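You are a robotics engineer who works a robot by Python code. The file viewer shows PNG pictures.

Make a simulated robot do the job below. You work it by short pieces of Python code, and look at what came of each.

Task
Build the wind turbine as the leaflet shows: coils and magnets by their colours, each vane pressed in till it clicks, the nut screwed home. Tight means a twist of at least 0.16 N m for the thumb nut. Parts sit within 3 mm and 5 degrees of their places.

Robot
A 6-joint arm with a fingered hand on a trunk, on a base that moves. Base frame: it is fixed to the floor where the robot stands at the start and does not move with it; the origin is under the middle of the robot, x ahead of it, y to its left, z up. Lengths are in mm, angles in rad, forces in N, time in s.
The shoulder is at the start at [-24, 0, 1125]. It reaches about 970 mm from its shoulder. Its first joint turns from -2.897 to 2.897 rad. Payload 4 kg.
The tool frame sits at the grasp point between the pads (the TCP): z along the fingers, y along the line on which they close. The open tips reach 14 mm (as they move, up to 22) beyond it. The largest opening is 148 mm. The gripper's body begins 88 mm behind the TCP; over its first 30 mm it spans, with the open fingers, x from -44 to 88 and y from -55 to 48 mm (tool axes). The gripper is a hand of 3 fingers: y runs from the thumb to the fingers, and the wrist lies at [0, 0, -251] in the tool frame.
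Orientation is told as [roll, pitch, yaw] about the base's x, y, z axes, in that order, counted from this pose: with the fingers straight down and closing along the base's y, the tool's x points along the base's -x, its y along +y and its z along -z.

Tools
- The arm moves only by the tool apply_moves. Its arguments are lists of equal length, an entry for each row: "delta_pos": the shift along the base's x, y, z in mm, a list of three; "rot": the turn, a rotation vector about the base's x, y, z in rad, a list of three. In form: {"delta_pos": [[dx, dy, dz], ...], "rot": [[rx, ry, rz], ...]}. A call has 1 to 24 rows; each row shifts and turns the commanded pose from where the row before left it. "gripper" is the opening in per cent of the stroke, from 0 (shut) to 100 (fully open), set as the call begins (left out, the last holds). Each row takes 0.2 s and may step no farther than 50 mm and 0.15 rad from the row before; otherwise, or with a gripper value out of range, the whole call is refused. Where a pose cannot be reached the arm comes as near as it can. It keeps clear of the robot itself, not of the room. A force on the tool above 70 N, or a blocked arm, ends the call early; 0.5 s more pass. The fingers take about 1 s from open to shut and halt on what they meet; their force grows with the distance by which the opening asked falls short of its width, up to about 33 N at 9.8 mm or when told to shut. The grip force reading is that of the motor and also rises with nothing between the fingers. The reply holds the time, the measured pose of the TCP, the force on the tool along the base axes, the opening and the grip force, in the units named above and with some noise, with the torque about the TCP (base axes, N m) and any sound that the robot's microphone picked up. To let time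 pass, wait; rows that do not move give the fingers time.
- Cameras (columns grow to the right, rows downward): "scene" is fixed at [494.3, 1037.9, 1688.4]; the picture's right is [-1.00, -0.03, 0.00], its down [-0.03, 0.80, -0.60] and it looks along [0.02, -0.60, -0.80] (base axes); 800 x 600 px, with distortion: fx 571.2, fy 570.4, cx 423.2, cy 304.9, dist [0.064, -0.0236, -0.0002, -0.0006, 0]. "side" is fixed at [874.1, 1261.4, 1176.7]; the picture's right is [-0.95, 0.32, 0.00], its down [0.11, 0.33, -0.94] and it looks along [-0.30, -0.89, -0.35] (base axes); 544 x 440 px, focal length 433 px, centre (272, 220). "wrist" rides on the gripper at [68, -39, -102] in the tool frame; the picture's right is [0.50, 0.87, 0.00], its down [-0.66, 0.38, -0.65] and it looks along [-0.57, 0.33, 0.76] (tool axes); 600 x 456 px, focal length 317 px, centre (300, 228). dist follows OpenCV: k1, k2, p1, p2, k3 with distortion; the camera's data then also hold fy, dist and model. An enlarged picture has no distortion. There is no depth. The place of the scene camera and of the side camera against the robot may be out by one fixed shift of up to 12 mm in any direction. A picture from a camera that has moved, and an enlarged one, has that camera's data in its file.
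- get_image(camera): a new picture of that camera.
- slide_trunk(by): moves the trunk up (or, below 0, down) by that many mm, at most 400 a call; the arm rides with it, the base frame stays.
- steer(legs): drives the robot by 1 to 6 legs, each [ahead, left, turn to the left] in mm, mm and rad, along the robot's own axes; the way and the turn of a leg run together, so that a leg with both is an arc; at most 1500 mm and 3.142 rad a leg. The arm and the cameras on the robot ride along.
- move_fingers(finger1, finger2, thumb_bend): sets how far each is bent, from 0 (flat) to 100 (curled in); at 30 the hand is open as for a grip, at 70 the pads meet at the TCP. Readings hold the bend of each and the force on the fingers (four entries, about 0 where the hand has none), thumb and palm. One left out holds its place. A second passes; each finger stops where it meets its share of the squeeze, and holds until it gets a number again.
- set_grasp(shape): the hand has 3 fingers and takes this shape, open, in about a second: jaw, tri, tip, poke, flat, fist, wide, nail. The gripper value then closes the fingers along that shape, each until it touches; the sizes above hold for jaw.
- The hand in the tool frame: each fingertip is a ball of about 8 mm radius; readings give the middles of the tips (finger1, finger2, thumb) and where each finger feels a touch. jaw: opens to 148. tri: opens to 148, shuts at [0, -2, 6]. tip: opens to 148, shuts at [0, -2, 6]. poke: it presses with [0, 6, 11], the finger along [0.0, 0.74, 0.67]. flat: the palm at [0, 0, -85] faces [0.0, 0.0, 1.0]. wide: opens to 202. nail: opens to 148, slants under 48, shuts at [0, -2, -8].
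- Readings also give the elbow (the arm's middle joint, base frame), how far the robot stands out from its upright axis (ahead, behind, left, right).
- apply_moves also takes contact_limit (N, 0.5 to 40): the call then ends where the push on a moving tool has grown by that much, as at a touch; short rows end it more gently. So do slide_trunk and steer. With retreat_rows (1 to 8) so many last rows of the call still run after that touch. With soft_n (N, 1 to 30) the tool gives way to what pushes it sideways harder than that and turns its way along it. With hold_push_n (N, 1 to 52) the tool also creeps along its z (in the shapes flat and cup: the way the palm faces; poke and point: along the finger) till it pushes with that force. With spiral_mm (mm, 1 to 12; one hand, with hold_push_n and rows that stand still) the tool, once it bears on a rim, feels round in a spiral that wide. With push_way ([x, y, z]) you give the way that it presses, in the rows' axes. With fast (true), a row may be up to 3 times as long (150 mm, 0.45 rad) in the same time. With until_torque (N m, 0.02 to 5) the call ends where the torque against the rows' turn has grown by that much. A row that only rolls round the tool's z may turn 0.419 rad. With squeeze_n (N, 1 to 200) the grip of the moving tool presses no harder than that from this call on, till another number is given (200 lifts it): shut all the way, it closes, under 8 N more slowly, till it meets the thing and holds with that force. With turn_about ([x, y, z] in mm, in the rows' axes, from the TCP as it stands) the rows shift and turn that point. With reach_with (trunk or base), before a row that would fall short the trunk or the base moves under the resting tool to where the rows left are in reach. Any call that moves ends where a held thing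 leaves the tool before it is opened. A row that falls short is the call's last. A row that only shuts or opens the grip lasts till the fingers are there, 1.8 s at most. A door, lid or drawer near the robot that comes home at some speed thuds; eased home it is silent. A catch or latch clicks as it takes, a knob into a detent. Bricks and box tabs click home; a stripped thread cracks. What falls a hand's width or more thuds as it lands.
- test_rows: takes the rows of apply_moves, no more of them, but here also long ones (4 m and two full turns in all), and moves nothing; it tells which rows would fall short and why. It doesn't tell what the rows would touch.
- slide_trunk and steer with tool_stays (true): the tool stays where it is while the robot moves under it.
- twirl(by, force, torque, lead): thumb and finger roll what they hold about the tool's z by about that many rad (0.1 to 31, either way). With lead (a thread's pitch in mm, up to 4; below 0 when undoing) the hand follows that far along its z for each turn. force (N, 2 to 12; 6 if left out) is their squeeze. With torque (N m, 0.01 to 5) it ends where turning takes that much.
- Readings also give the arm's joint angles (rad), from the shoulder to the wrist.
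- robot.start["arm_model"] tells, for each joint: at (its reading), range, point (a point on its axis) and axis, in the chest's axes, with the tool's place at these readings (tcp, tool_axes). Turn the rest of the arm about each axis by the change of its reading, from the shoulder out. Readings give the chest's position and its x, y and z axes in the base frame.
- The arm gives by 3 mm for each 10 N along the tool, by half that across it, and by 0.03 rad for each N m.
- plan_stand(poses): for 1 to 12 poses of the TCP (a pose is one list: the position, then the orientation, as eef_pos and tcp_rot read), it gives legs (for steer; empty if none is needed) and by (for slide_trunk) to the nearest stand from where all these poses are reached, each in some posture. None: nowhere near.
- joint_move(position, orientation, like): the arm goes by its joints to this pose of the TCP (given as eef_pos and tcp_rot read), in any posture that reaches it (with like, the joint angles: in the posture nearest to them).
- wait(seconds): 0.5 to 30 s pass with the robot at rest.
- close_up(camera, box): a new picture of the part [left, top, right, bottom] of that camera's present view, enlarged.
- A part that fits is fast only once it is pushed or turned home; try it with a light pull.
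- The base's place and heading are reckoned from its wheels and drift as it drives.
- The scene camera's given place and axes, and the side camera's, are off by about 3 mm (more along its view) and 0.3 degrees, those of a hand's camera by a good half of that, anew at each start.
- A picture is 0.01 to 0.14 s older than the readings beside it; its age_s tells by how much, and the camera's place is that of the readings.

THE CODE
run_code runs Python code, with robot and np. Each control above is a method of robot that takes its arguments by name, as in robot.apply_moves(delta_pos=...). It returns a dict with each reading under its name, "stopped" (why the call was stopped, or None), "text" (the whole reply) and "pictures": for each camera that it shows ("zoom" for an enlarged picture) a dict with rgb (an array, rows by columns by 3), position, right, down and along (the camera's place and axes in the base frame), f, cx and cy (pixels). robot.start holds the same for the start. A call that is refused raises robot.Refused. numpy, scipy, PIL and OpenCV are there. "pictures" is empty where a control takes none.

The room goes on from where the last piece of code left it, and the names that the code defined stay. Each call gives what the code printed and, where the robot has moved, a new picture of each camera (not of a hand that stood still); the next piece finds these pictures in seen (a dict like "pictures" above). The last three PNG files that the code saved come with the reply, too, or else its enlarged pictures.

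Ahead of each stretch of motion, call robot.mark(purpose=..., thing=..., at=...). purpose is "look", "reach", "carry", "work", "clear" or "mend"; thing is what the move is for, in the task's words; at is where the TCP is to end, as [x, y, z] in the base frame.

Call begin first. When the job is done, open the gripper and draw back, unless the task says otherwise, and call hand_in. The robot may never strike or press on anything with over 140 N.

Request:
begin()

```text
The code runs in /workdir/runs/start0.
time_s: 0.0
eef_pos: [43.3, 419.8, 1063.3]
tcp_rot: [0.0, -0.001, 0.001]
wrist_force: [-0.5, 0.5, 0.2]
torque: [-0.02, 0.0, -0.02]
gripper_width: 147.9
gripper_force: 0.2
shape: jaw
bend: [30.0, 30.0, 30.0]
finger forces: [0.0, 0.0, 0.0, 0.0, 0.0, 0.0]
fingertips: [[71.6, 40.8, 6.3], [-71.4, 40.7, 5.6], [-0.4, -81.8, 5.9]]
joint angles: [-1.47, 0.211, 0.0, 1.957, -0.161, 0.965, -0.01]
elbow: [34.0, 111.4, 1480.1]
trunk travel left (down, up): [-275.0, 42.0]
robot x, y, heading: [-2.0, 6.3, 0.001]
stands out: [260.0, 278.0, 473.0, 260.0]
chest position: [-54.2, -1.4, 1129.5]
chest axes: [[0.9912, 0.0, -0.1322], [0.0, 1.0, 0.0], [0.1322, 0.0, 0.9912]]
at 0 s; pictures: scene, wrist, side
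```

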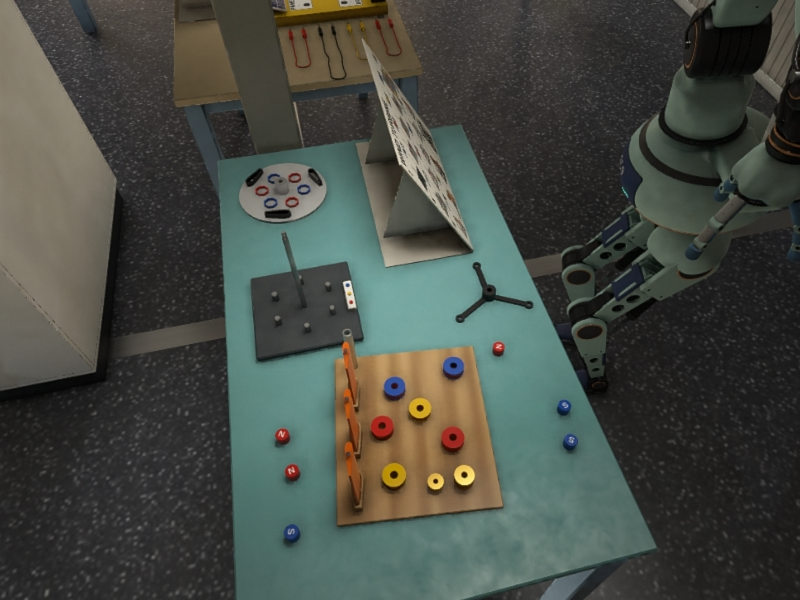

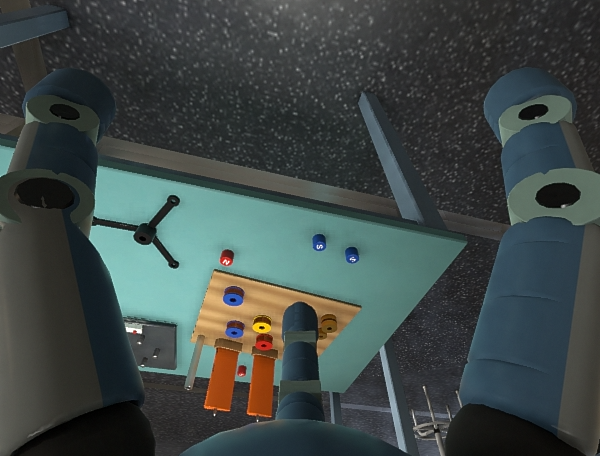

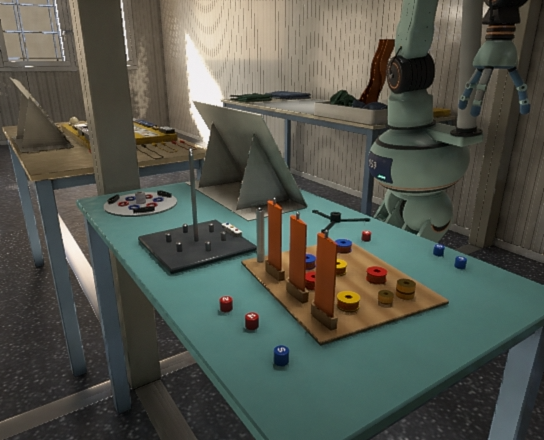

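```python
print(robot.start.keys())
for k,v in robot.start.items():
    if k!='pictures': print(k, v)
for c,p in robot.start['pictures'].items():
    print(c,{k:v for k,v in p.items() if k!='rgb'})
from PIL import Image
def save(p,name): Image.fromarray(np.asarray(p['rgb']).astype(np.uint8)).save(name)
r=robot.close_up(camera='scene',box=[340,30,500,270]); save(r['pictures']['zoom'],'a.png'); print(r['text']); print({k:v for k,v in r['pictures']['zoom'].items() if k!='rgb'})
r=robot.close_up(camera='scene',box=[220,140,380,260]); save(r['pictures']['zoom'],'b.png')
r=robot.close_up(camera='scene',box=[230,220,410,370]); save(r['pictures']['zoom'],'c.png')
```

```text
dict_keys(['stopped', 'text', 'time_s', 'eef_pos', 'tcp_rot', 'wrist_force', 'torque', 'gripper_width', 'gripper_force', 'shape', 'bend', 'finger forces', 'fingertips', 'joint angles', 'elbow', 'trunk travel left (down, up)', 'robot x, y, heading', 'stands out', 'chest position', 'chest axes', 'pictures', 'arm_model'])
stopped None
text time_s: 0.0
eef_pos: [43.3, 419.8, 1063.3]
tcp_rot: [0.0, -0.001, 0.001]
wrist_force: [-0.5, 0.5, 0.2]
torque: [-0.02, 0.0, -0.02]
gripper_width: 147.9
gripper_force: 0.2
shape: jaw
bend: [30.0, 30.0, 30.0]
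finger forces: [0.0, 0.0, 0.0, 0.0, 0.0, 0.0]
fingertips: [[71.6, 40.8, 6.3], [-71.4, 40.7, 5.6], [-0.4, -81.8, 5.9]]
joint angles: [-1.47, 0.211, 0.0, 1.957, -0.161, 0.965, -0.01]
elbow: [34.0, 111.4, 1480.1]
trunk travel left (down, up): [-275.0, 42.0]
robot x, y, heading: [-2.0, 6.3, 0.001]
stands out: [260.0, 278.0, 473.0, 260.0]
chest position: [-54.2, -1.4, 1129.5]
chest axes: [[0.9912, 0.0, -0.1322], [0.0, 1.0, 0.0], [0.1322, 0.0, 0.9912]]
time_s 0.0
eef_pos [43.3, 419.8, 1063.3]
tcp_rot [0.0, -0.001, 0.001]
wrist_force [-0.5, 0.5, 0.2]
torque [-0.02, 0.0, -0.02]
gripper_width 147.9
gripper_force 0.2
shape jaw
bend [30.0, 30.0, 30.0]
finger forces [0.0, 0.0, 0.0, 0.0, 0.0, 0.0]
fingertips [[71.6, 40.8, 6.3], [-71.4, 40.7, 5.6], [-0.4, -81.8, 5.9]]
joint angles [-1.47, 0.211, 0.0, 1.957, -0.161, 0.965, -0.01]
elbow [34.0, 111.4, 1480.1]
trunk travel left (down, up) [-275.0, 42.0]
robot x, y, heading [-2.0, 6.3, 0.001]
stands out [260.0, 278.0, 473.0, 260.0]
chest position [-54.2, -1.4, 1129.5]
chest axes [[0.9912, 0.0, -0.1322], [0.0, 1.0, 0.0], [0.1322, 0.0, 0.9912]]
arm_model {'at': [-1.46887, 0.21153, 0.0, 1.95704, -0.16109, 0.96569, -0.01065], 'range': [[-2.86234, 2.86234], [-1.46608, 2.05949], [0.0, 0.0], [0.03491, 2.56563], [-2.86234, 2.86234], [-2.00713, 2.00713], [-3.00197, 3.00197]], 'point': [[30.0, 0.0, -167.5], [30.0, 0.0, 0.0], [32.4, 23.5, 109.8], [41.8, 115.2, 358.1], [53.3, 227.4, 327.3], [73.0, 420.7, 195.0], [82.3, 420.7, 125.6]], 'axis': [[0.0, 0.0, -1.0], [-0.9948, 0.1018, 0.0], [0.0, 0.0, 0.0], [-0.9948, 0.1018, 0.0], [0.0841, 0.8223, -0.5627], [-0.9911, 0.0107, -0.1326], [0.1326, -0.0001, -0.9912]], 'slides': [False, False, False, False, False, False, False], 'tcp': [106.3, 420.6, -53.4], 'tool_axes': [[-0.9912, 0.0, -0.1326], [0.0, 1.0, -0.0001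], [0.1326, -0.0001, -0.9912]]}
scene {'position': array([ 494.3, 1037.9, 1688.4]), 'right': array([-0.9994, -0.0343,  0.    ]), 'down': array([-0.0275,  0.8008, -0.5984]), 'along': array([ 0.0205, -0.598 , -0.8012]), 'f': 571.2, 'cx': 423.2, 'cy': 304.9, 'fy': 570.4, 'dist': array([ 0.064 , -0.0236, -0.0002, -0.0006,  0.    ]), 'model': 'radial', 'age_s': 0.047}
wrist {'position': array([ -22.4,  379.9, 1165.1]), 'right': array([-4.996e-01,  8.662e-01, -8.000e-04]), 'down': array([0.6545, 0.3781, 0.6547]), 'along': array([ 0.5674,  0.3267, -0.7559]), 'f': 317.0, 'cx': 300.0, 'cy': 228.0, 'age_s': 0.032}
side {'position': array([ 874.1, 1261.4, 1176.7]), 'right': array([-0.949 ,  0.3154,  0.    ]), 'down': array([ 0.1112,  0.3345, -0.9358]), 'along': array([-0.2951, -0.8881, -0.3525]), 'f': 433.0, 'cx': 272.0, 'cy': 220.0, 'age_s': 0.049}
2.54 times; it has an f, cx and cy of its own
{'position': array([ 494.3, 1037.9, 1688.4]), 'right': array([-0.9994, -0.0343,  0.    ]), 'down': array([-0.0275,  0.8008, -0.5984]), 'along': array([ 0.0205, -0.598 , -0.8012]), 'f': 1451.9, 'cx': 408.0, 'cy': 690.3, 'age_s': 0.047}
at 0 s; pictures: a.png, b.png, c.png
```

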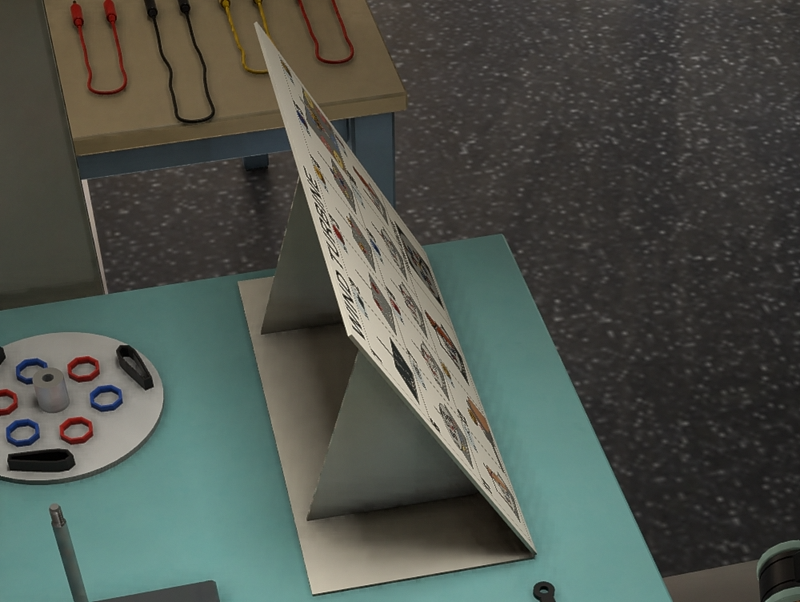

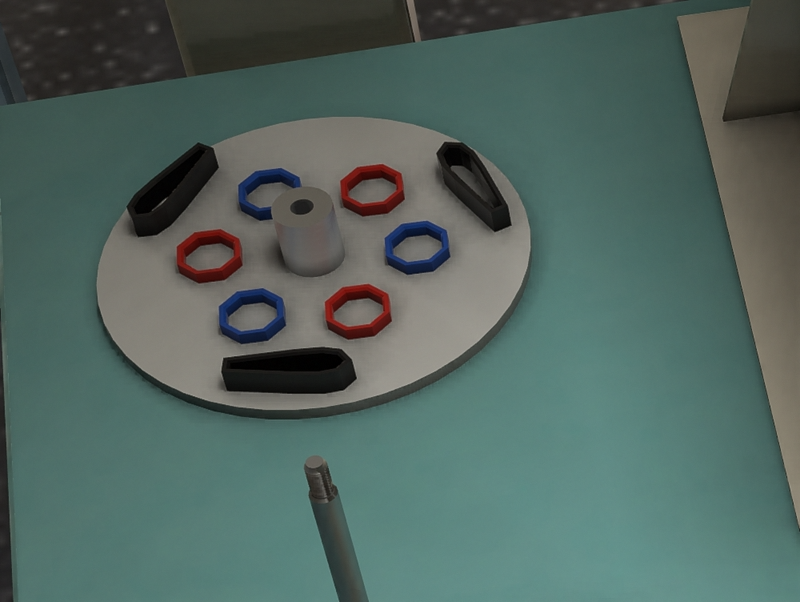

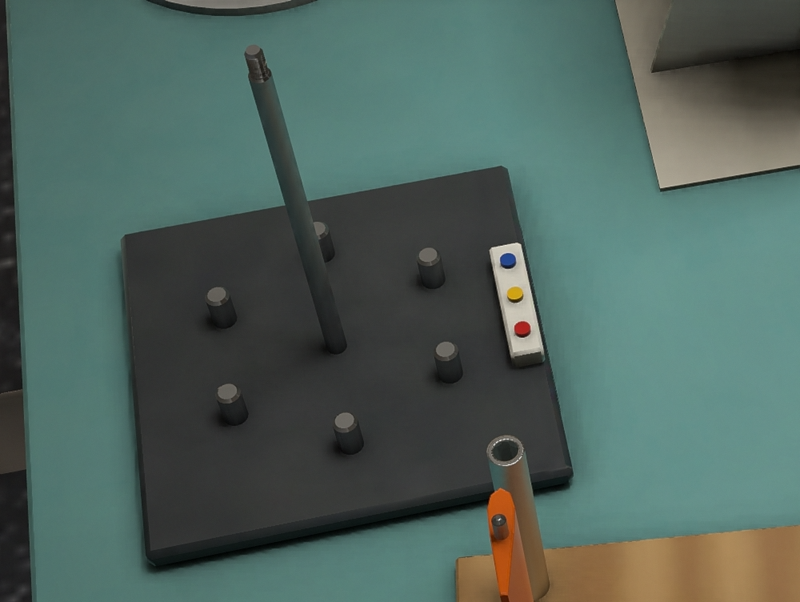

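```python
r=robot.close_up(camera='scene',box=[320,320,520,530]); save(r['pictures']['zoom'],'a.png'); print(r['text'])
r=robot.close_up(camera='scene',box=[440,250,600,370]); save(r['pictures']['zoom'],'b.png')
r=robot.close_up(camera='side',box=[230,180,440,350]); save(r['pictures']['zoom'],'c.png')
```

```text
2.89 times; it has an f, cx and cy of its own
at 0 s; pictures: a.png, b.png, c.png
```

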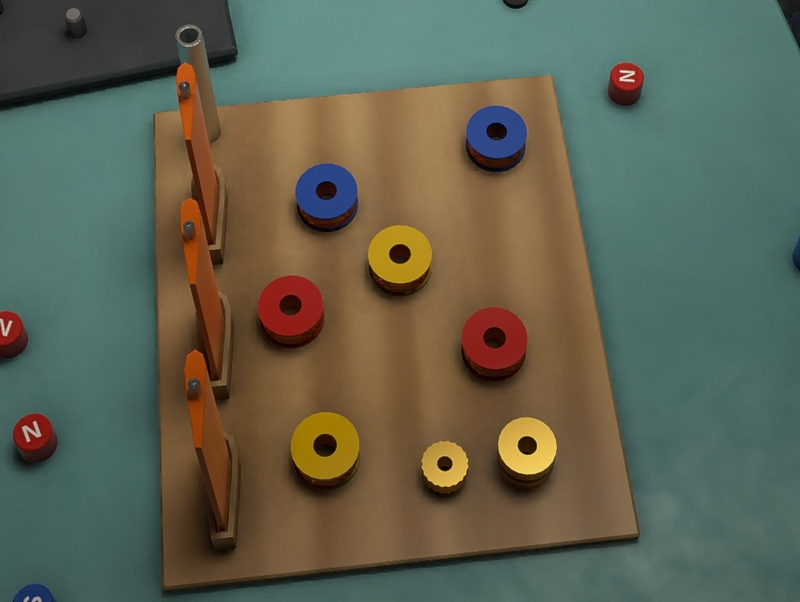

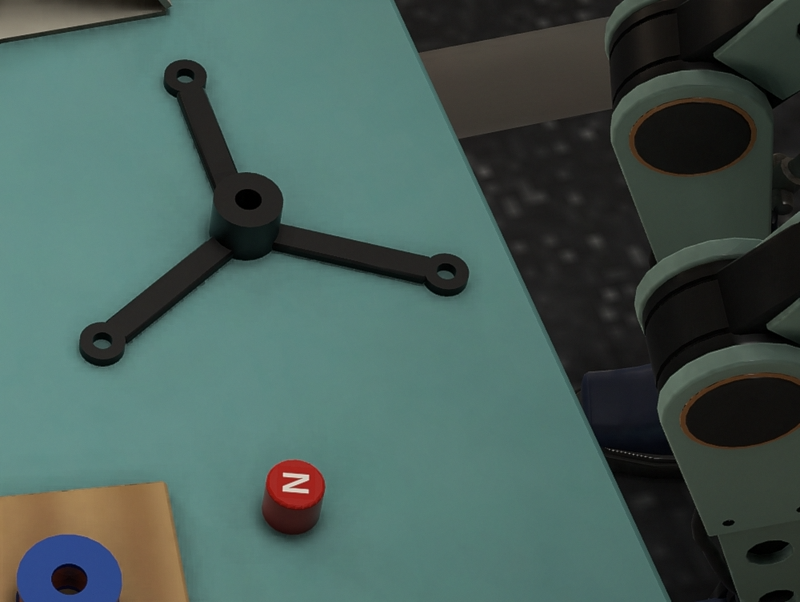

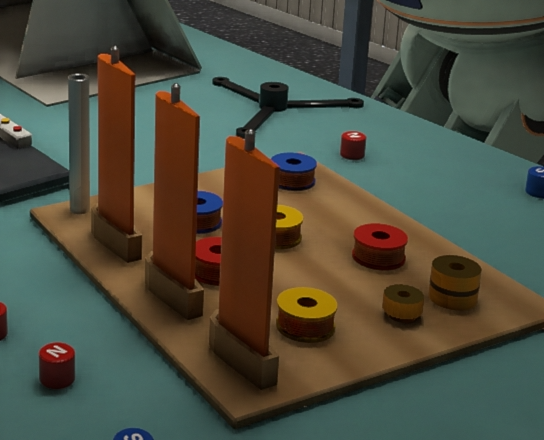

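```python
import cv2
from scipy.optimize import least_squares
def ray(p,u,v):
    if 'dist' in p and p.get('dist') is not None:
        K=np.array([[p['f'],0,p['cx']],[0,p.get('fy',p['f']),p['cy']],[0,0,1]])
        x,y=cv2.undistortPoints(np.array([[[u,v]]],float),K,np.array(p['dist'],float))[0,0]
    else:
        x=(u-p['cx'])/p['f']; y=(v-p['cy'])/p['f']
    d=np.array(p['along'])+x*np.array(p['right'])+y*np.array(p['down'])
    return np.array(p['position'],float), d/np.linalg.norm(d)
def proj(p,P):
    P=np.atleast_2d(np.array(P,float))-np.array(p['position'])
    z=P@np.array(p['along']); x=P@np.array(p['right'])/z; y=P@np.array(p['down'])/z
    if 'dist' in p and p.get('dist') is not None:
        k1,k2,p1,p2,k3=p['dist']; r2=x*x+y*y; s=1+k1*r2+k2*r2*r2+k3*r2**3
        x,y=x*s+2*p1*x*y+p2*(r2+2*x*x), y*s+p1*(r2+2*y*y)+2*p2*x*y
    return np.stack([p['cx']+p['f']*x,p['cy']+p.get('fy',p['f'])*y],-1)
def onz(p,u,v,z):
    o,d=ray(p,u,v); return o+d*(z-o[2])/d[2]
def tri(obs):
    A=np.zeros((3,3)); b=np.zeros(3); rs=[ray(*o) for o in obs]
    for o,d in rs:
        M=np.eye(3)-np.outer(d,d); A+=M; b+=M@o
    P=np.linalg.solve(A,b)
    return P,[round(float(np.linalg.norm(np.cross(P-o,d))),2) for o,d in rs]
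def zoom(cam,box,name=None):
    r=robot.close_up(camera=cam,box=[float(b) for b in box]); p=r['pictures']['zoom']
    if name: save(p,name)
    return p
np.set_printoptions(precision=2,suppress=True,linewidth=160)
S0=robot.start['pictures']['scene']; D0=robot.start['pictures']['side']; W0=robot.start['pictures']['wrist']
for nm,a,b in [('tablecorner',(219,160),(77,202)),('boardcorner',(338,524),(322,341)),('boardc2',(502,507),(448,299)),('leaf top near',(400,165),(262,113)),('leaf top far',(361,39),(194,101)),('leaf bot near',(473,250),(307,206)),('shaft top',(285,234),(192,149)),('magS',(291,531),(281,350)),('magN',(292,470),(251,317)),('magS2',(570,440),(461,259))]:
    print(nm,tri([(S0,*a),(D0,*b)]))
z1=zoom('scene',[350,30,483,130],'a.png'); z2=zoom('scene',[360,95,493,195],'b.png'); z3=zoom('scene',[370,160,503,260],'c.png')
```

```text
tablecorner (array([1033.49,  -70.47,  774.16]), [4.25, 4.25])
boardcorner (array([634.95, 782.97, 786.76]), [3.26, 3.26])
boardc2 (array([385.04, 749.67, 790.78]), [3.97, 3.97])
leaf top near (array([ 563.61,  263.44, 1050.97]), [4.01, 4.01])
leaf top far (array([ 665.55, -134.24, 1048.2 ]), [0.36, 0.36])
leaf bot near (array([419.94, 213.92, 788.1 ]), [3.93, 3.93])
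shaft top (array([749.22, 382.45, 999.58]), [4.32, 4.32])
magS (array([702.8 , 797.24, 797.1 ]), [4.18, 4.18])
magN (array([718.97, 704.37, 795.46]), [4.75, 4.75])
magS2 (array([268.15, 640.79, 798.86]), [2.5, 2.5])
at 0 s; pictures: a.png, b.png, c.png
```

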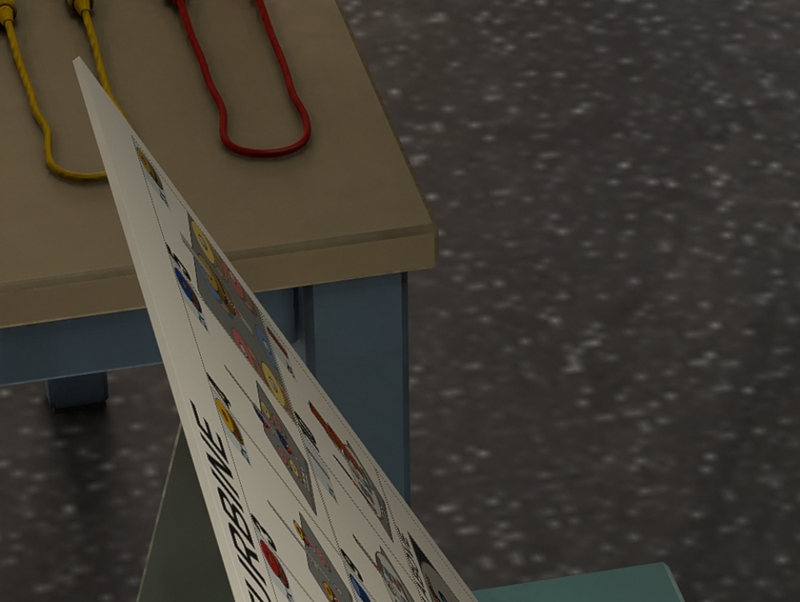

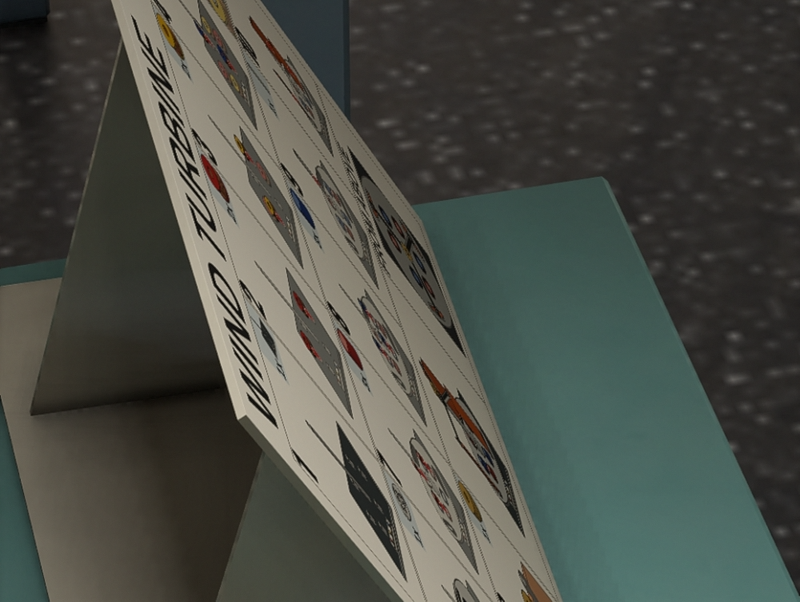

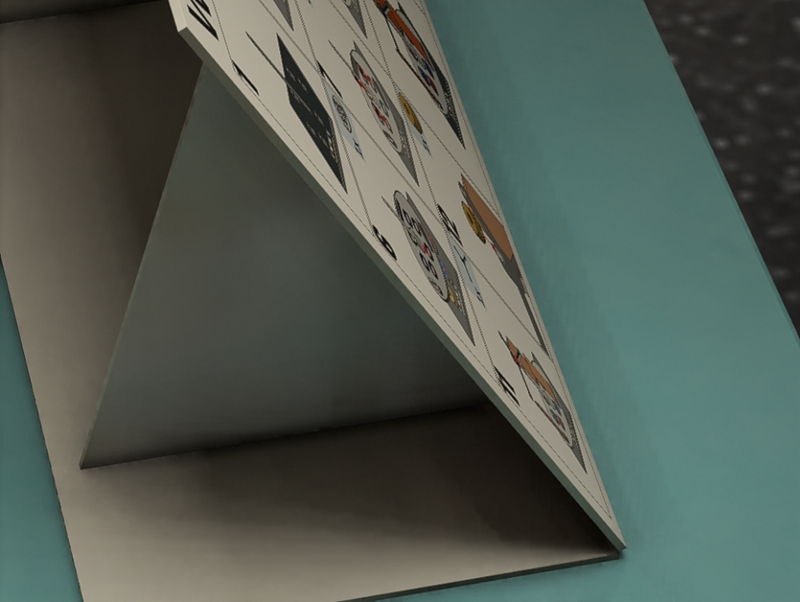

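```python
def dirp(p,u,v): return ray(p,u,v)[1]
cs=[dirp(z2,246,414),dirp(z1,80,57),dirp(z2,417,206),dirp(z3,627,546)] # TL, TR, BR, BL
def nrm(d): return [d@S0['right']/(d@S0['along']), d@S0['down']/(d@S0['along'])]
Wd,Hd=1600,1200
H=cv2.getPerspectiveTransform(np.float32([[0,0],[Wd,0],[Wd,Hd],[0,Hd]]),np.float32([nrm(d) for d in cs]))
acc=np.zeros((Hd,Wd,3));cnt=np.zeros((Hd,Wd,1))
for i in range(5):
  for bx in ([350,30,483,130],[360,65,493,165],[360,95,493,195],[365,130,498,230],[370,160,503,260]):
    z=zoom('scene',[bx[0]+i*0.23,bx[1]+i*0.37,bx[2]+i*0.23,bx[3]+i*0.37])
    K=np.array([[z['f'],0,z['cx']],[0,z['f'],z['cy']],[0,0,1]])
    im=cv2.warpPerspective(z['rgb'].astype(np.float32),K@H,(Wd,Hd),flags=cv2.INTER_CUBIC|cv2.WARP_INVERSE_MAP)
    m=cv2.warpPerspective(np.ones(z['rgb'].shape[:2],np.float32),K@H,(Wd,Hd),flags=cv2.INTER_LINEAR|cv2.WARP_INVERSE_MAP)>0.999
    acc+=im*m[...,None];cnt+=m[...,None]
out=np.clip(acc/np.maximum(cnt,1)*1.5,0,255).astype(np.uint8)
Image.fromarray(out).save('leaf.png')
```

```text
at 0 s; pictures: leaf.png
```

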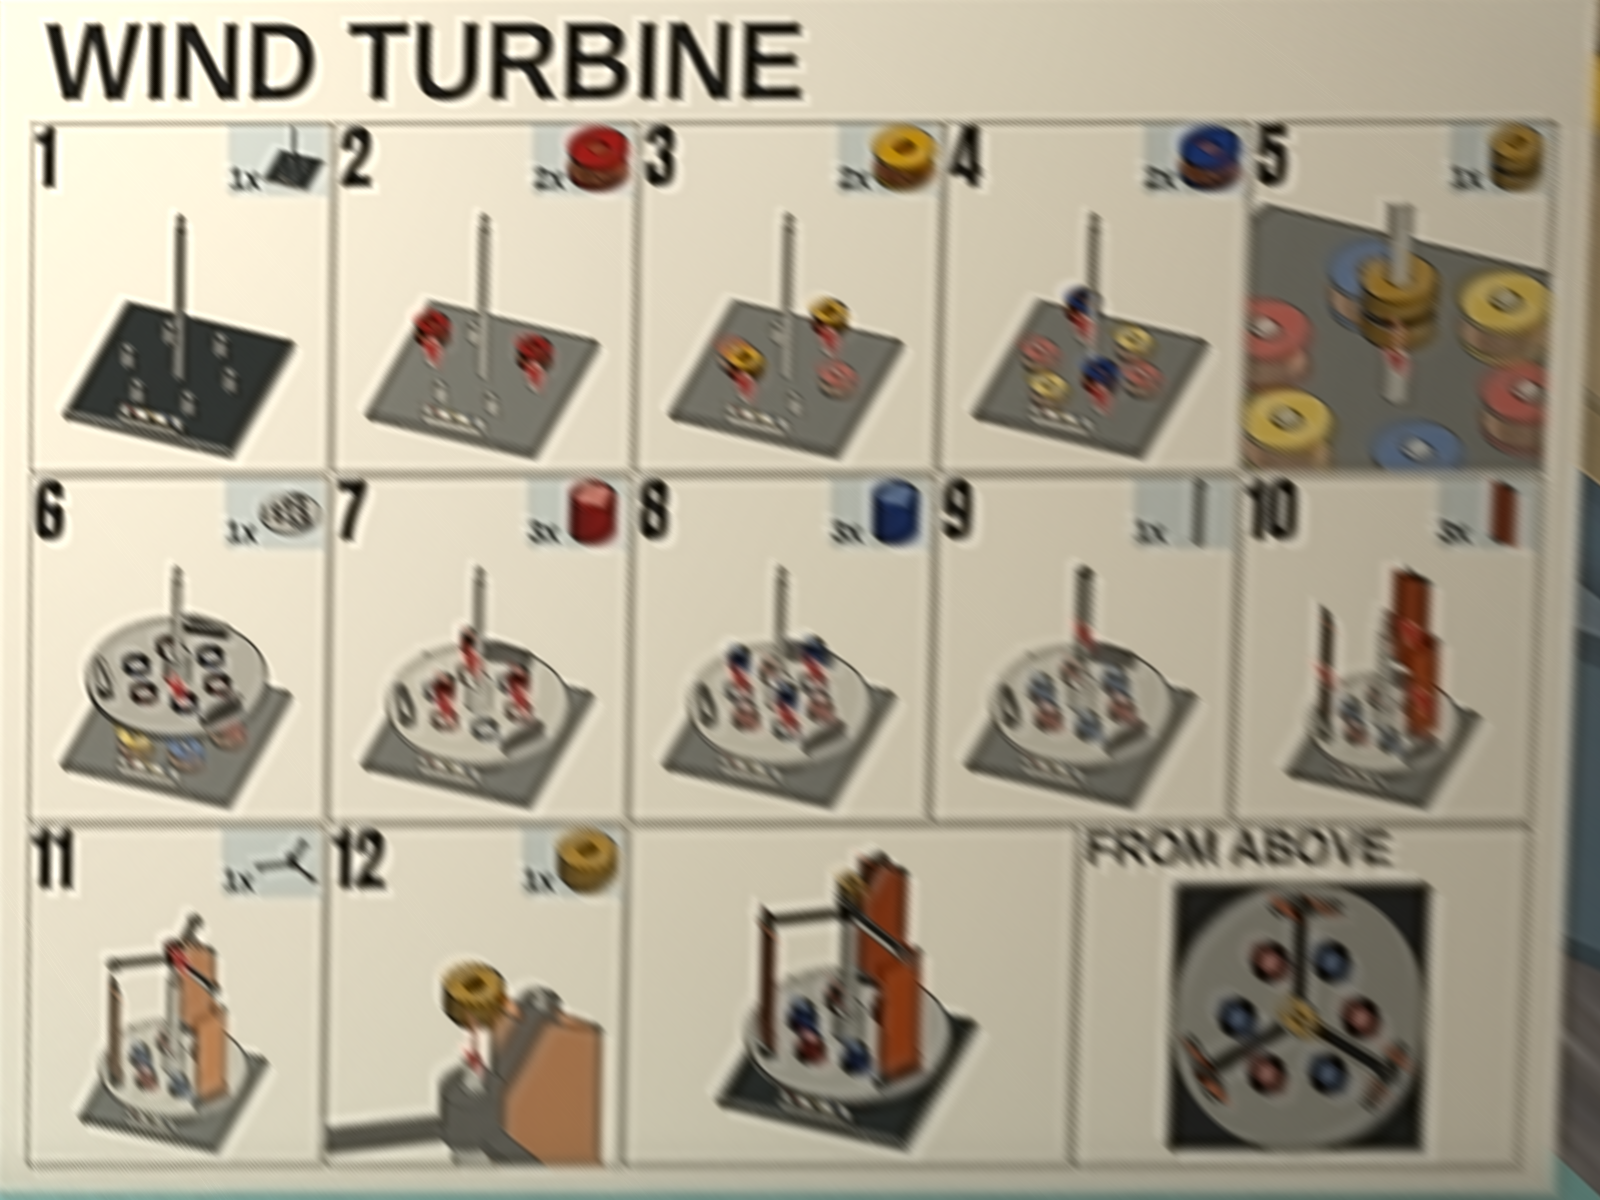

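```python
Z={}
Z['s_base']=zoom('scene',[240,250,373,365],'a.png')
Z['d_base']=zoom('side',[130,140,260,280],'b.png')
Z['d_disc']=zoom('side',[95,165,185,238],'c.png')
```

```text
at 0 s; pictures: a.png, b.png, c.png
```

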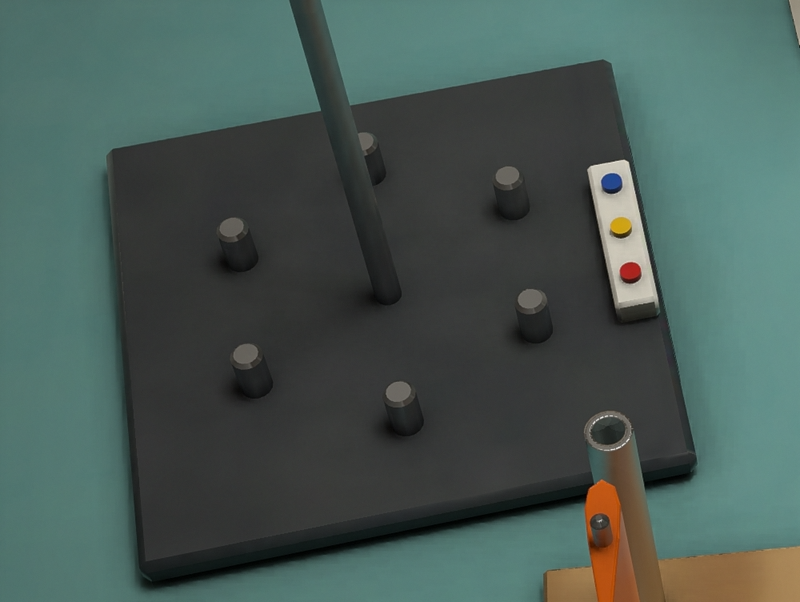

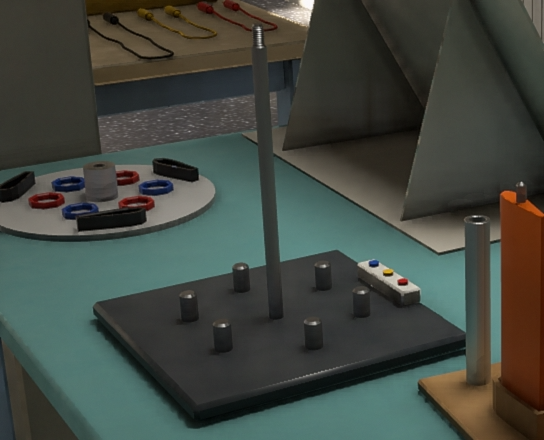

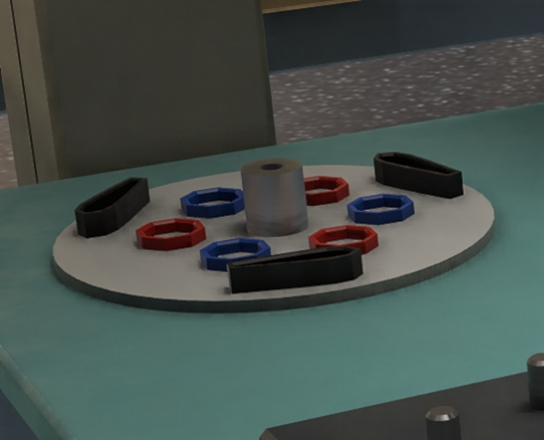

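```python
Z['d_vane']=zoom('side',[245,190,345,335],'a.png')
Z['d_nut']=zoom('side',[335,250,425,323],'b.png')
Z['s_nut']=zoom('scene',[370,415,503,515],'c.png')
```

```text
at 0 s; pictures: a.png, b.png, c.png
```

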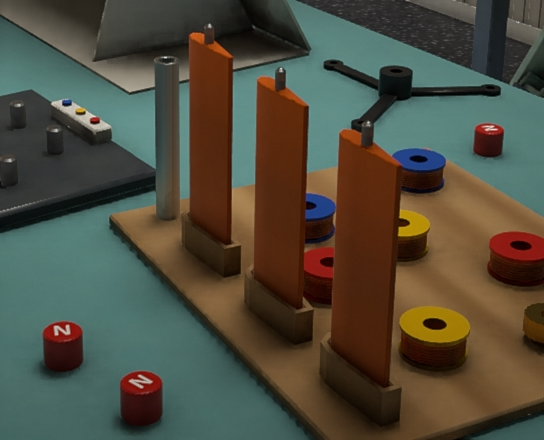

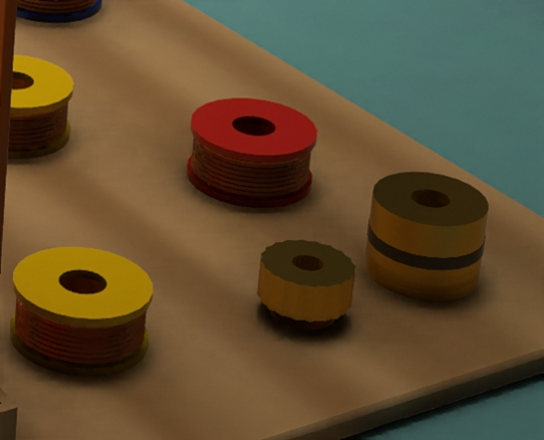

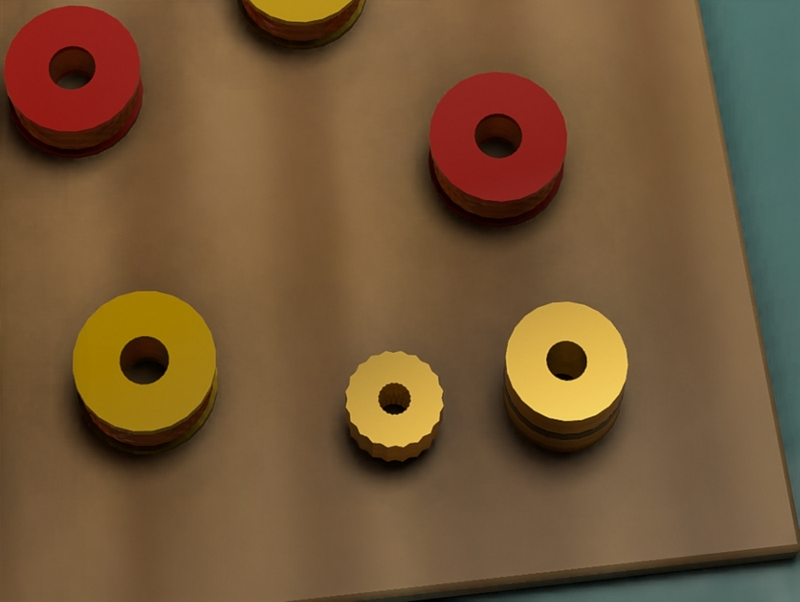

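```python
Z['w_board']=zoom('wrist',[170,230,380,430],'a.png')
Z['d_hand']=zoom('side',[424,0,544,125],'b.png')
Z['s_hand']=zoom('scene',[660,110,800,275],'c.png')
```

```text
at 0 s; pictures: a.png, b.png, c.png
```

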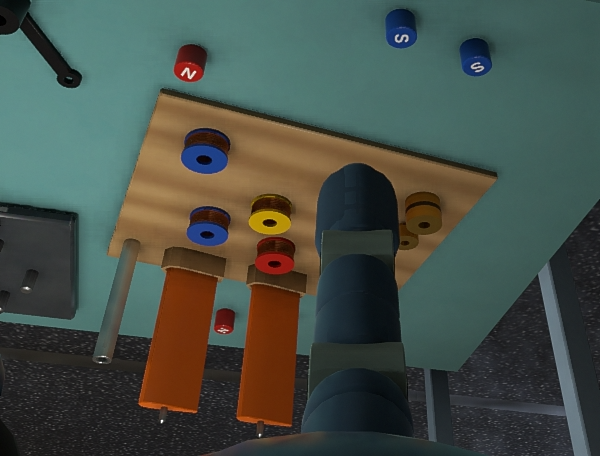

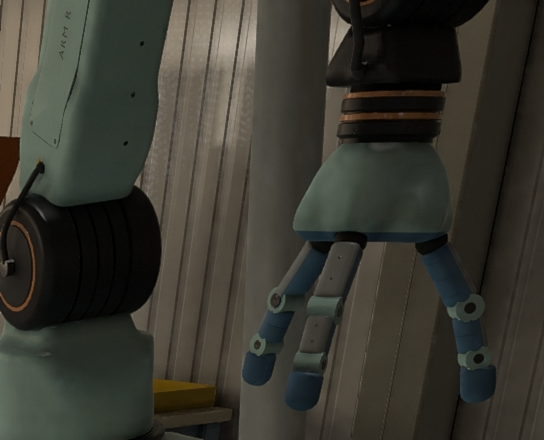

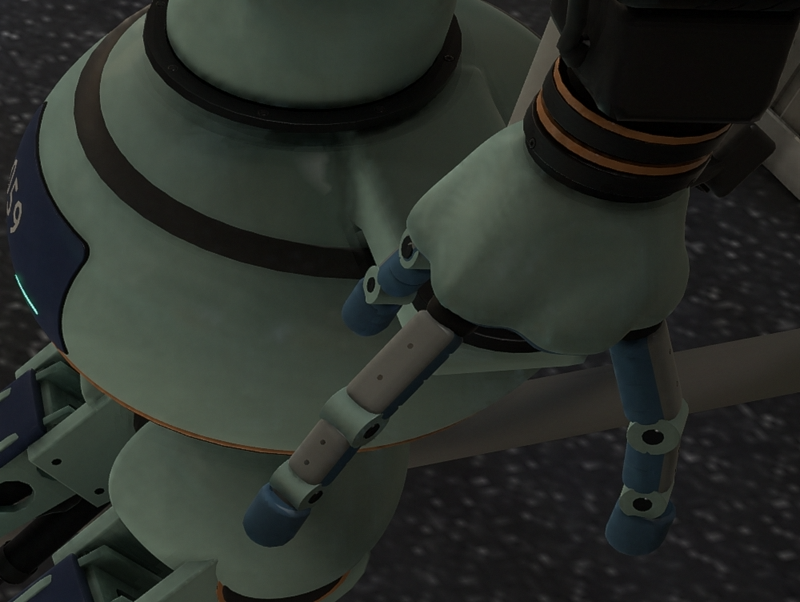

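```python
Z['s_board']=zoom('scene',[335,325,510,456],'a.png')
Z['s_mag']=zoom('scene',[200,415,400,565],'b.png')
Z['s_mag2']=zoom('scene',[480,335,660,555],'c.png')
```

```text
at 0 s; pictures: a.png, b.png, c.png
```

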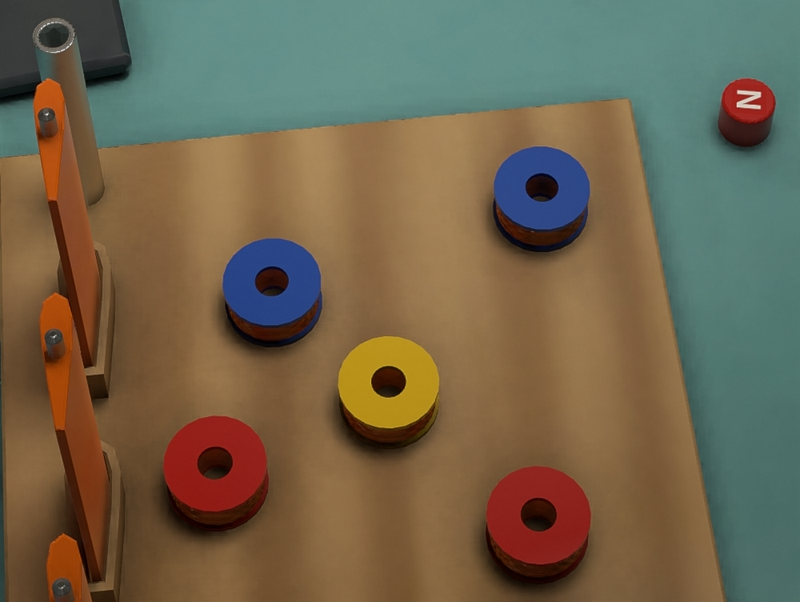

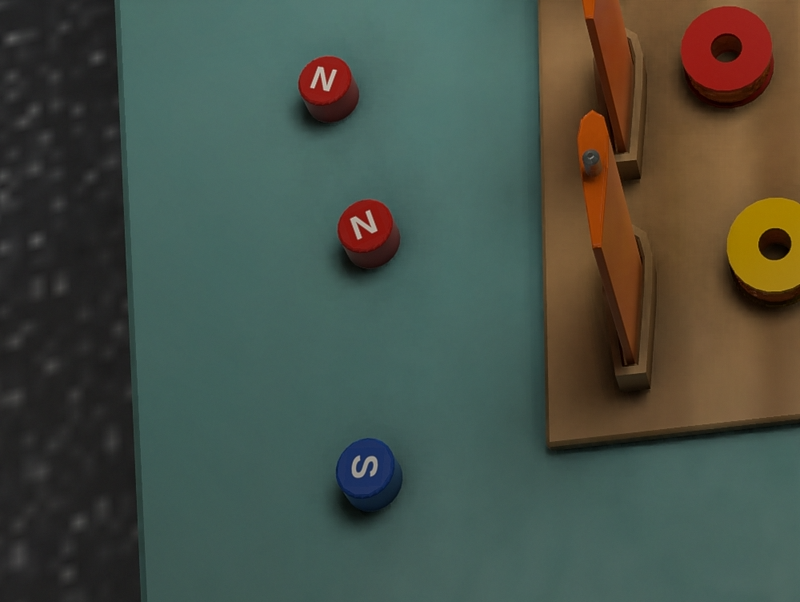

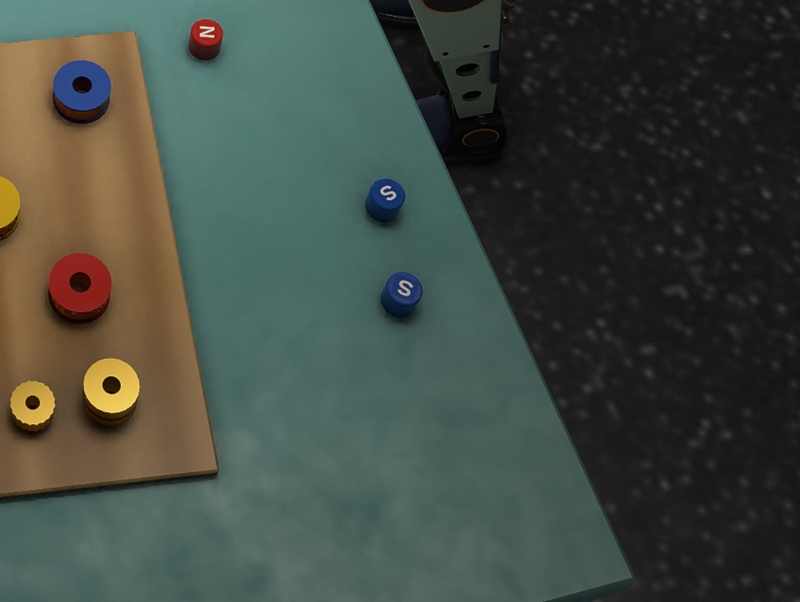

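```python
Z['s_disc']=zoom('scene',[220,150,353,250],'a.png')
Z['s_spider']=zoom('scene',[430,245,563,345],'b.png')
Z['w_spider']=zoom('wrist',[85,180,235,294],'c.png')
```

```text
at 0 s; pictures: a.png, b.png, c.png
```

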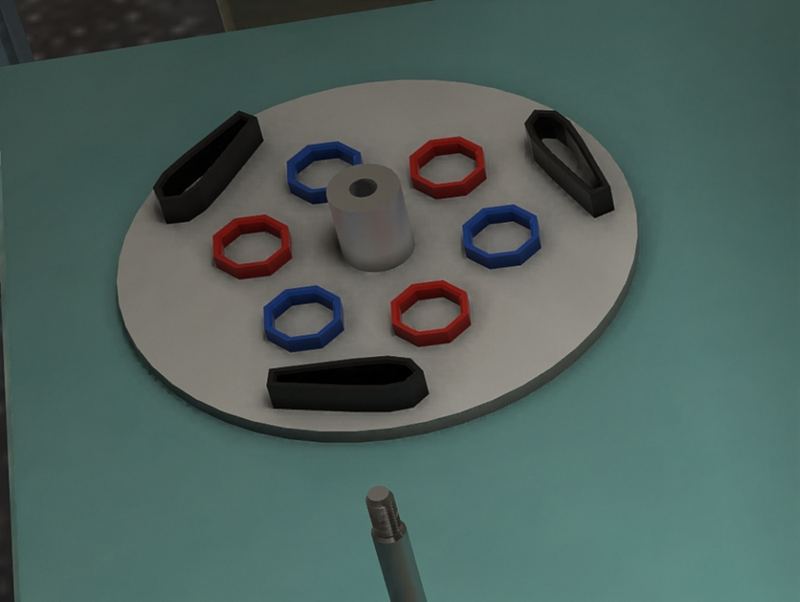

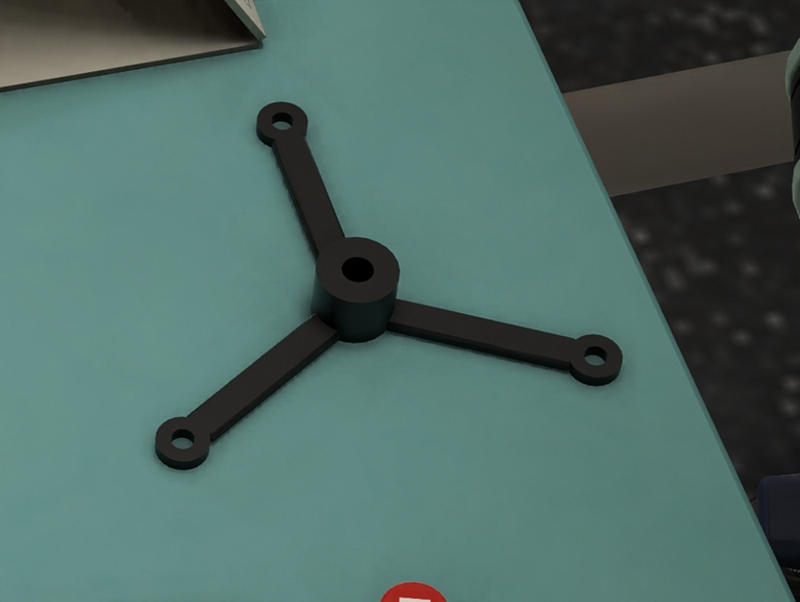

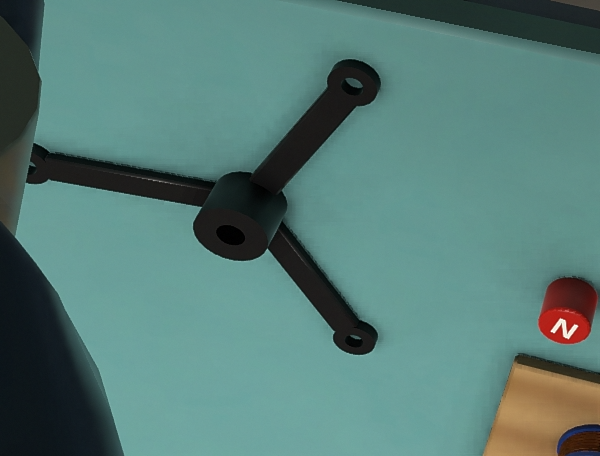

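```python
Z['d_spider']=zoom('side',[300,190,390,263],'a.png')
Z['d_mag2']=zoom('side',[400,225,490,310],'b.png')
Z['w_base']=zoom('wrist',[110,300,210,376],'c.png')
```

```text
at 0 s; pictures: a.png, b.png, c.png
```

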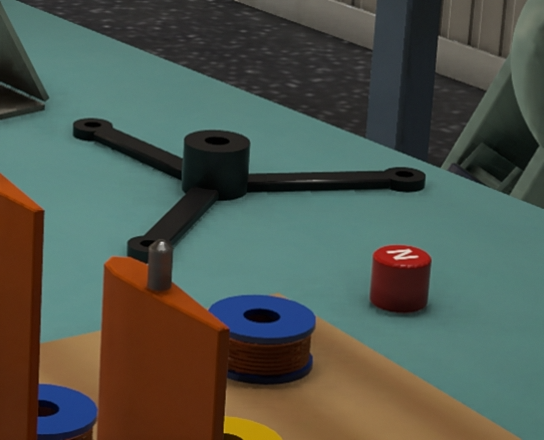

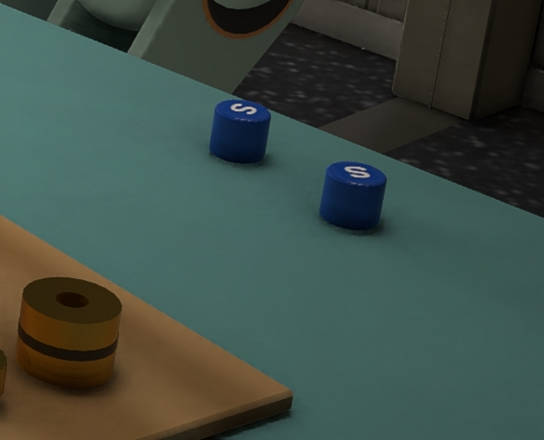

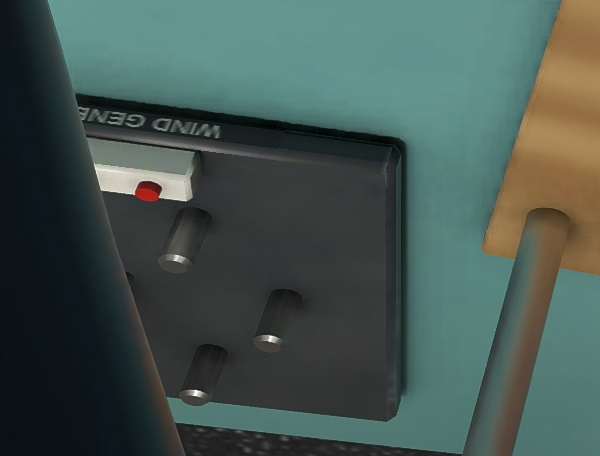

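```python
from scipy.spatial.transform import Rotation as Rot
OBS=[]  # (point, camkind, pic, u, v)
def ob(pt,*items):
    for k,u,v in items: OBS.append((pt,{'s':'scene','d':'side','w':'wrist'}[k[0]],Z[k],u,v))
ob('pBR',('s_base',232,228),('d_base',188,294))
ob('pR',('s_base',363,141.5),('d_base',240,266))
ob('pFR',('s_base',507.5,176),('d_base',322,264))
ob('pFL',('s_base',531,298),('d_base',361,290),('w_base',175,266))
ob('pL',('s_base',398,391),('d_base',313,321),('w_base',268,345))
ob('pBL',('s_base',245,354),('d_base',222,324),('w_base',194,398))
ob('tb',('s_base',611,181.5),('d_base',373,262))
ob('ty',('s_base',621,225.5),('d_base',387.5,271))
ob('tr',('s_base',630,270),('d_base',402,280),('w_base',147,194))
ob('tube',('s_base',608,430),('d_base',477,219),('w_board',102,359.5),('d_vane',166,60))
ob('v1',('s_base',599.5,521),('d_vane',209,24),('w_board',162,423))
ob('v2',('s_board',54,336),('d_vane',280,69))
ob('v3',('s_mag',590,156),('d_vane',366,122))
ob('red1',('s_nut',498,135.5),('d_nut',254,125.5),('s_board',538.5,514))
ob('red2',('s_nut',72,67),('w_board',275,264),('s_board',215,462.5))
ob('yel1',('s_board',388.5,381),('w_board',270,222.5))
ob('yel2',('s_nut',144,360),('d_nut',83,281.5))
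ob('blu1',('s_board',541.5,187),('w_board',204,159.5),('d_spider',262,316))
ob('blu2',('s_board',271.5,281),('w_board',207,234))
ob('nut',('s_nut',394.5,398),('d_nut',307,262.5))
ob('brg',('s_nut',566.5,360),('d_nut',430,198),('w_board',424,225),('d_mag2',71.5,299.5))
ob('mN1',('s_board',748.5,99.5),('d_spider',402,254),('w_spider',565,327))
ob('mN2',('s_mag',325,80),('d_vane',62,330),('w_board',223.5,329.5))
ob('mN3',('s_mag',365,224),('d_vane',141,382))
ob('mS1',('s_mag2',388,193.5),('d_mag2',243.5,108),('w_board',402,38.5))
ob('mS2',('s_mag2',405,288),('d_mag2',357,172.5),('w_board',477,67))
ob('sp',('s_spider',357.5,269),('d_spider',216.5,141),('w_spider',230.5,235))
ob('sp1',('s_spider',282,120.5),('d_spider',92,124))
ob('sp2',('s_spider',595.5,355.5),('d_spider',407,174),('w_spider',353,86))
ob('sp3',('s_spider',182.5,438.5),('w_spider',355,340))
ob('hub',('s_disc',362.5,187.5),('d_disc',272,167))
ob('shaft',('s_disc',378,493),('d_base',257,26))
ob('bc1',('s_board',629,99),('w_spider',516,362))
ob('bc2',('s_mag2',218,469),('d_mag2',292,395),('w_board',497,178))
def campose(p,kind,x):
    # x: scene(6) side(6) shift(3) wrist(6, camera axes)
    R=np.stack([p['right'],p['down'],p['along']],1); o=np.array(p['position'],float)
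    if kind=='scene': o=o+x[0:3]+x[12:15]; R=Rot.from_rotvec(x[3:6]).as_matrix()@R
    elif kind=='side': o=o+x[6:9]+x[12:15]; R=Rot.from_rotvec(x[9:12]).as_matrix()@R
    else: o=o+R@x[15:18]; R=R@Rot.from_rotvec(x[18:21]).as_matrix()
    q=dict(p); q['position']=o; q['right'],q['down'],q['along']=R.T; return q
SIG=np.array([3]*3+[.004]*3+[3]*3+[.004]*3+[6]*3+[1.5]*3+[.0025]*3)
def BA(extra=None):
    names=sorted(set(o[0] for o in OBS)); idx={n:i for i,n in enumerate(names)}
    P0=np.array([tri([(o[2],o[3],o[4]) for o in OBS if o[0]==n])[0] for n in names])
    def f(v):
        x=v[:21]; P=v[21:].reshape(-1,3); r=[x/SIG]
        for n,k,p,u,w in OBS: r.append((proj(campose(p,k,x),P[idx[n]])[0]-[u,w])/0.8)
        for g in (['pBR','pR','pFR','pFL','pL','pBL'],['red1','red2','yel1','yel2','blu1','blu2'],['mN1','mN2','mN3','mS1','mS2'],['sp1','sp2','sp3'],['v1','v2','v3'],['bc1','bc2']):
            zz=np.array([P[idx[n],2] for n in g]); r.append((zz-zz.mean())/0.2)
        return np.concatenate(r)
    s=least_squares(f,np.r_[np.zeros(21),P0.ravel()],x_scale=np.r_[SIG,np.ones(P0.size)])
    x=s.x[:21]; P={n:s.x[21:].reshape(-1,3)[idx[n]] for n in names}
    return x,P,s
X,PT,s=BA()
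print(X[:3],X[3:6]*57.3,X[6:9],X[9:12]*57.3,X[12:15],X[15:18],X[18:]*57.3, s.cost)
for n in PT: print(n,PT[n],[np.round(proj(campose(o[2],o[1],X),PT[n])[0]-o[3:5],1).tolist() for o in OBS if o[0]==n])
```

```text
[2.5  0.8  2.72] [-0.04 -0.16 -0.08] [-3.57 -0.08 -1.77] [ 0.14 -0.02  0.05] [-4.31  2.85  3.82] [-0.29 -0.05  0.28] [ 0.14 -0.05  0.04] 26.145049626987667
bc1 [421.35 458.47 788.89] [[0.2, 0.5], [-0.5, 0.1]]
bc2 [379.85 752.16 788.88] [[-0.2, 1.0], [-0.2, -0.6], [-0.0, -0.9]]
blu1 [457.93 513.09 808.84] [[0.3, 0.1], [0.4, 0.3], [-0.3, -0.3]]
blu2 [561.18 557.81 808.85] [[0.1, -0.2], [0.3, 0.6]]
brg [441.32 714.09 814.78] [[-0.1, -0.0], [0.1, 0.0], [0.0, -0.1], [-0.1, -0.0]]
hub [851.64  46.56 820.  ] [[-0.1, -0.1], [0.2, 0.1]]
mN1 [374.28 465.82 802.81] [[0.1, -0.3], [0.5, 0.5], [-0.4, 0.6]]
mN2 [742.44 649.85 802.92] [[-0.3, -0.7], [0.6, 1.2], [0.0, 0.2]]
mN3 [715.39 710.41 802.85] [[0.1, 0.1], [-0.1, -0.1]]
mS1 [266.99 581.89 802.92] [[-0.2, -0.5], [0.1, 0.6], [0.1, -0.2]]
mS2 [264.25 644.67 802.76] [[-0.6, -0.1], [0.2, -0.6], [0.6, -0.0]]
nut [485.96 722.69 806.82] [[-0.2, -0.2], [0.2, 0.1]]
pBL [790.68 423.39 816.37] [[0.5, 0.0], [-0.8, -1.0], [0.2, 0.4]]
pBR [806.38 366.18 816.48] [[-0.0, -0.0], [0.0, 0.1]]
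pFL [690.76 395.66 816.64] [[-0.5, 0.8], [0.1, -0.7], [-0.3, -1.0]]
pFR [707.01 338.18 816.46] [[-0.2, -0.1], [0.4, -0.2]]
pL [732.9  438.07 816.5 ] [[0.2, 0.2], [-0.7, -0.7], [0.1, -0.3]]
pR [764.42 323.02 816.44] [[-0.3, -0.0], [0.6, -0.4]]
red1 [459.   649.66 808.93] [[0.3, 0.1], [-0.2, 0.1], [-0.1, 0.0]]
red2 [577.14 633.23 808.92] [[0.1, 0.3], [-0.4, -0.2], [-0.1, -0.3]]
shaft [ 749.19  380.02 1002.83] [[0.4, 0.3], [-1.1, -0.6]]
sp [387.31 334.43 804.84] [[-0.4, -0.1], [0.2, -0.3], [0.2, -0.3]]
sp1 [409.1  255.81 787.97] [[-0.2, -0.3], [0.4, 0.6]]
sp2 [307.83 355.14 787.96] [[0.7, 0.2], [-1.3, -0.1], [0.4, -0.1]]
sp3 [444.3  392.92 787.86] [[0.4, 0.2], [-0.4, 0.6]]
tb [668.46 336.21 812.25] [[-0.3, -0.2], [0.6, 0.3]]
tr [656.69 377.74 811.98] [[-0.1, -0.2], [0.5, 0.6], [-0.1, 0.1]]
tube [640.07 509.1  900.93] [[0.3, 0.2], [-0.5, 0.2], [-0.2, 0.5], [0.0, -0.1]]
ty [662.37 357.1  812.14] [[-0.3, -0.2], [0.6, 0.3]]
v1 [631.45 569.02 941.88] [[-0.1, -0.3], [0.1, 0.8], [0.4, -0.4]]
v2 [619.46 652.48 941.75] [[-0.3, -0.1], [0.5, -0.4]]
v3 [608.09 735.71 941.78] [[-0.3, -0.2], [0.5, 0.0]]
yel1 [514.92 598.6  808.89] [[0.1, 0.0], [-0.2, 0.2]]
yel2 [551.82 715.49 808.97] [[0.4, 0.1], [-0.4, 0.3]]
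at 0 s; pictures: none, as the robot has not moved
```

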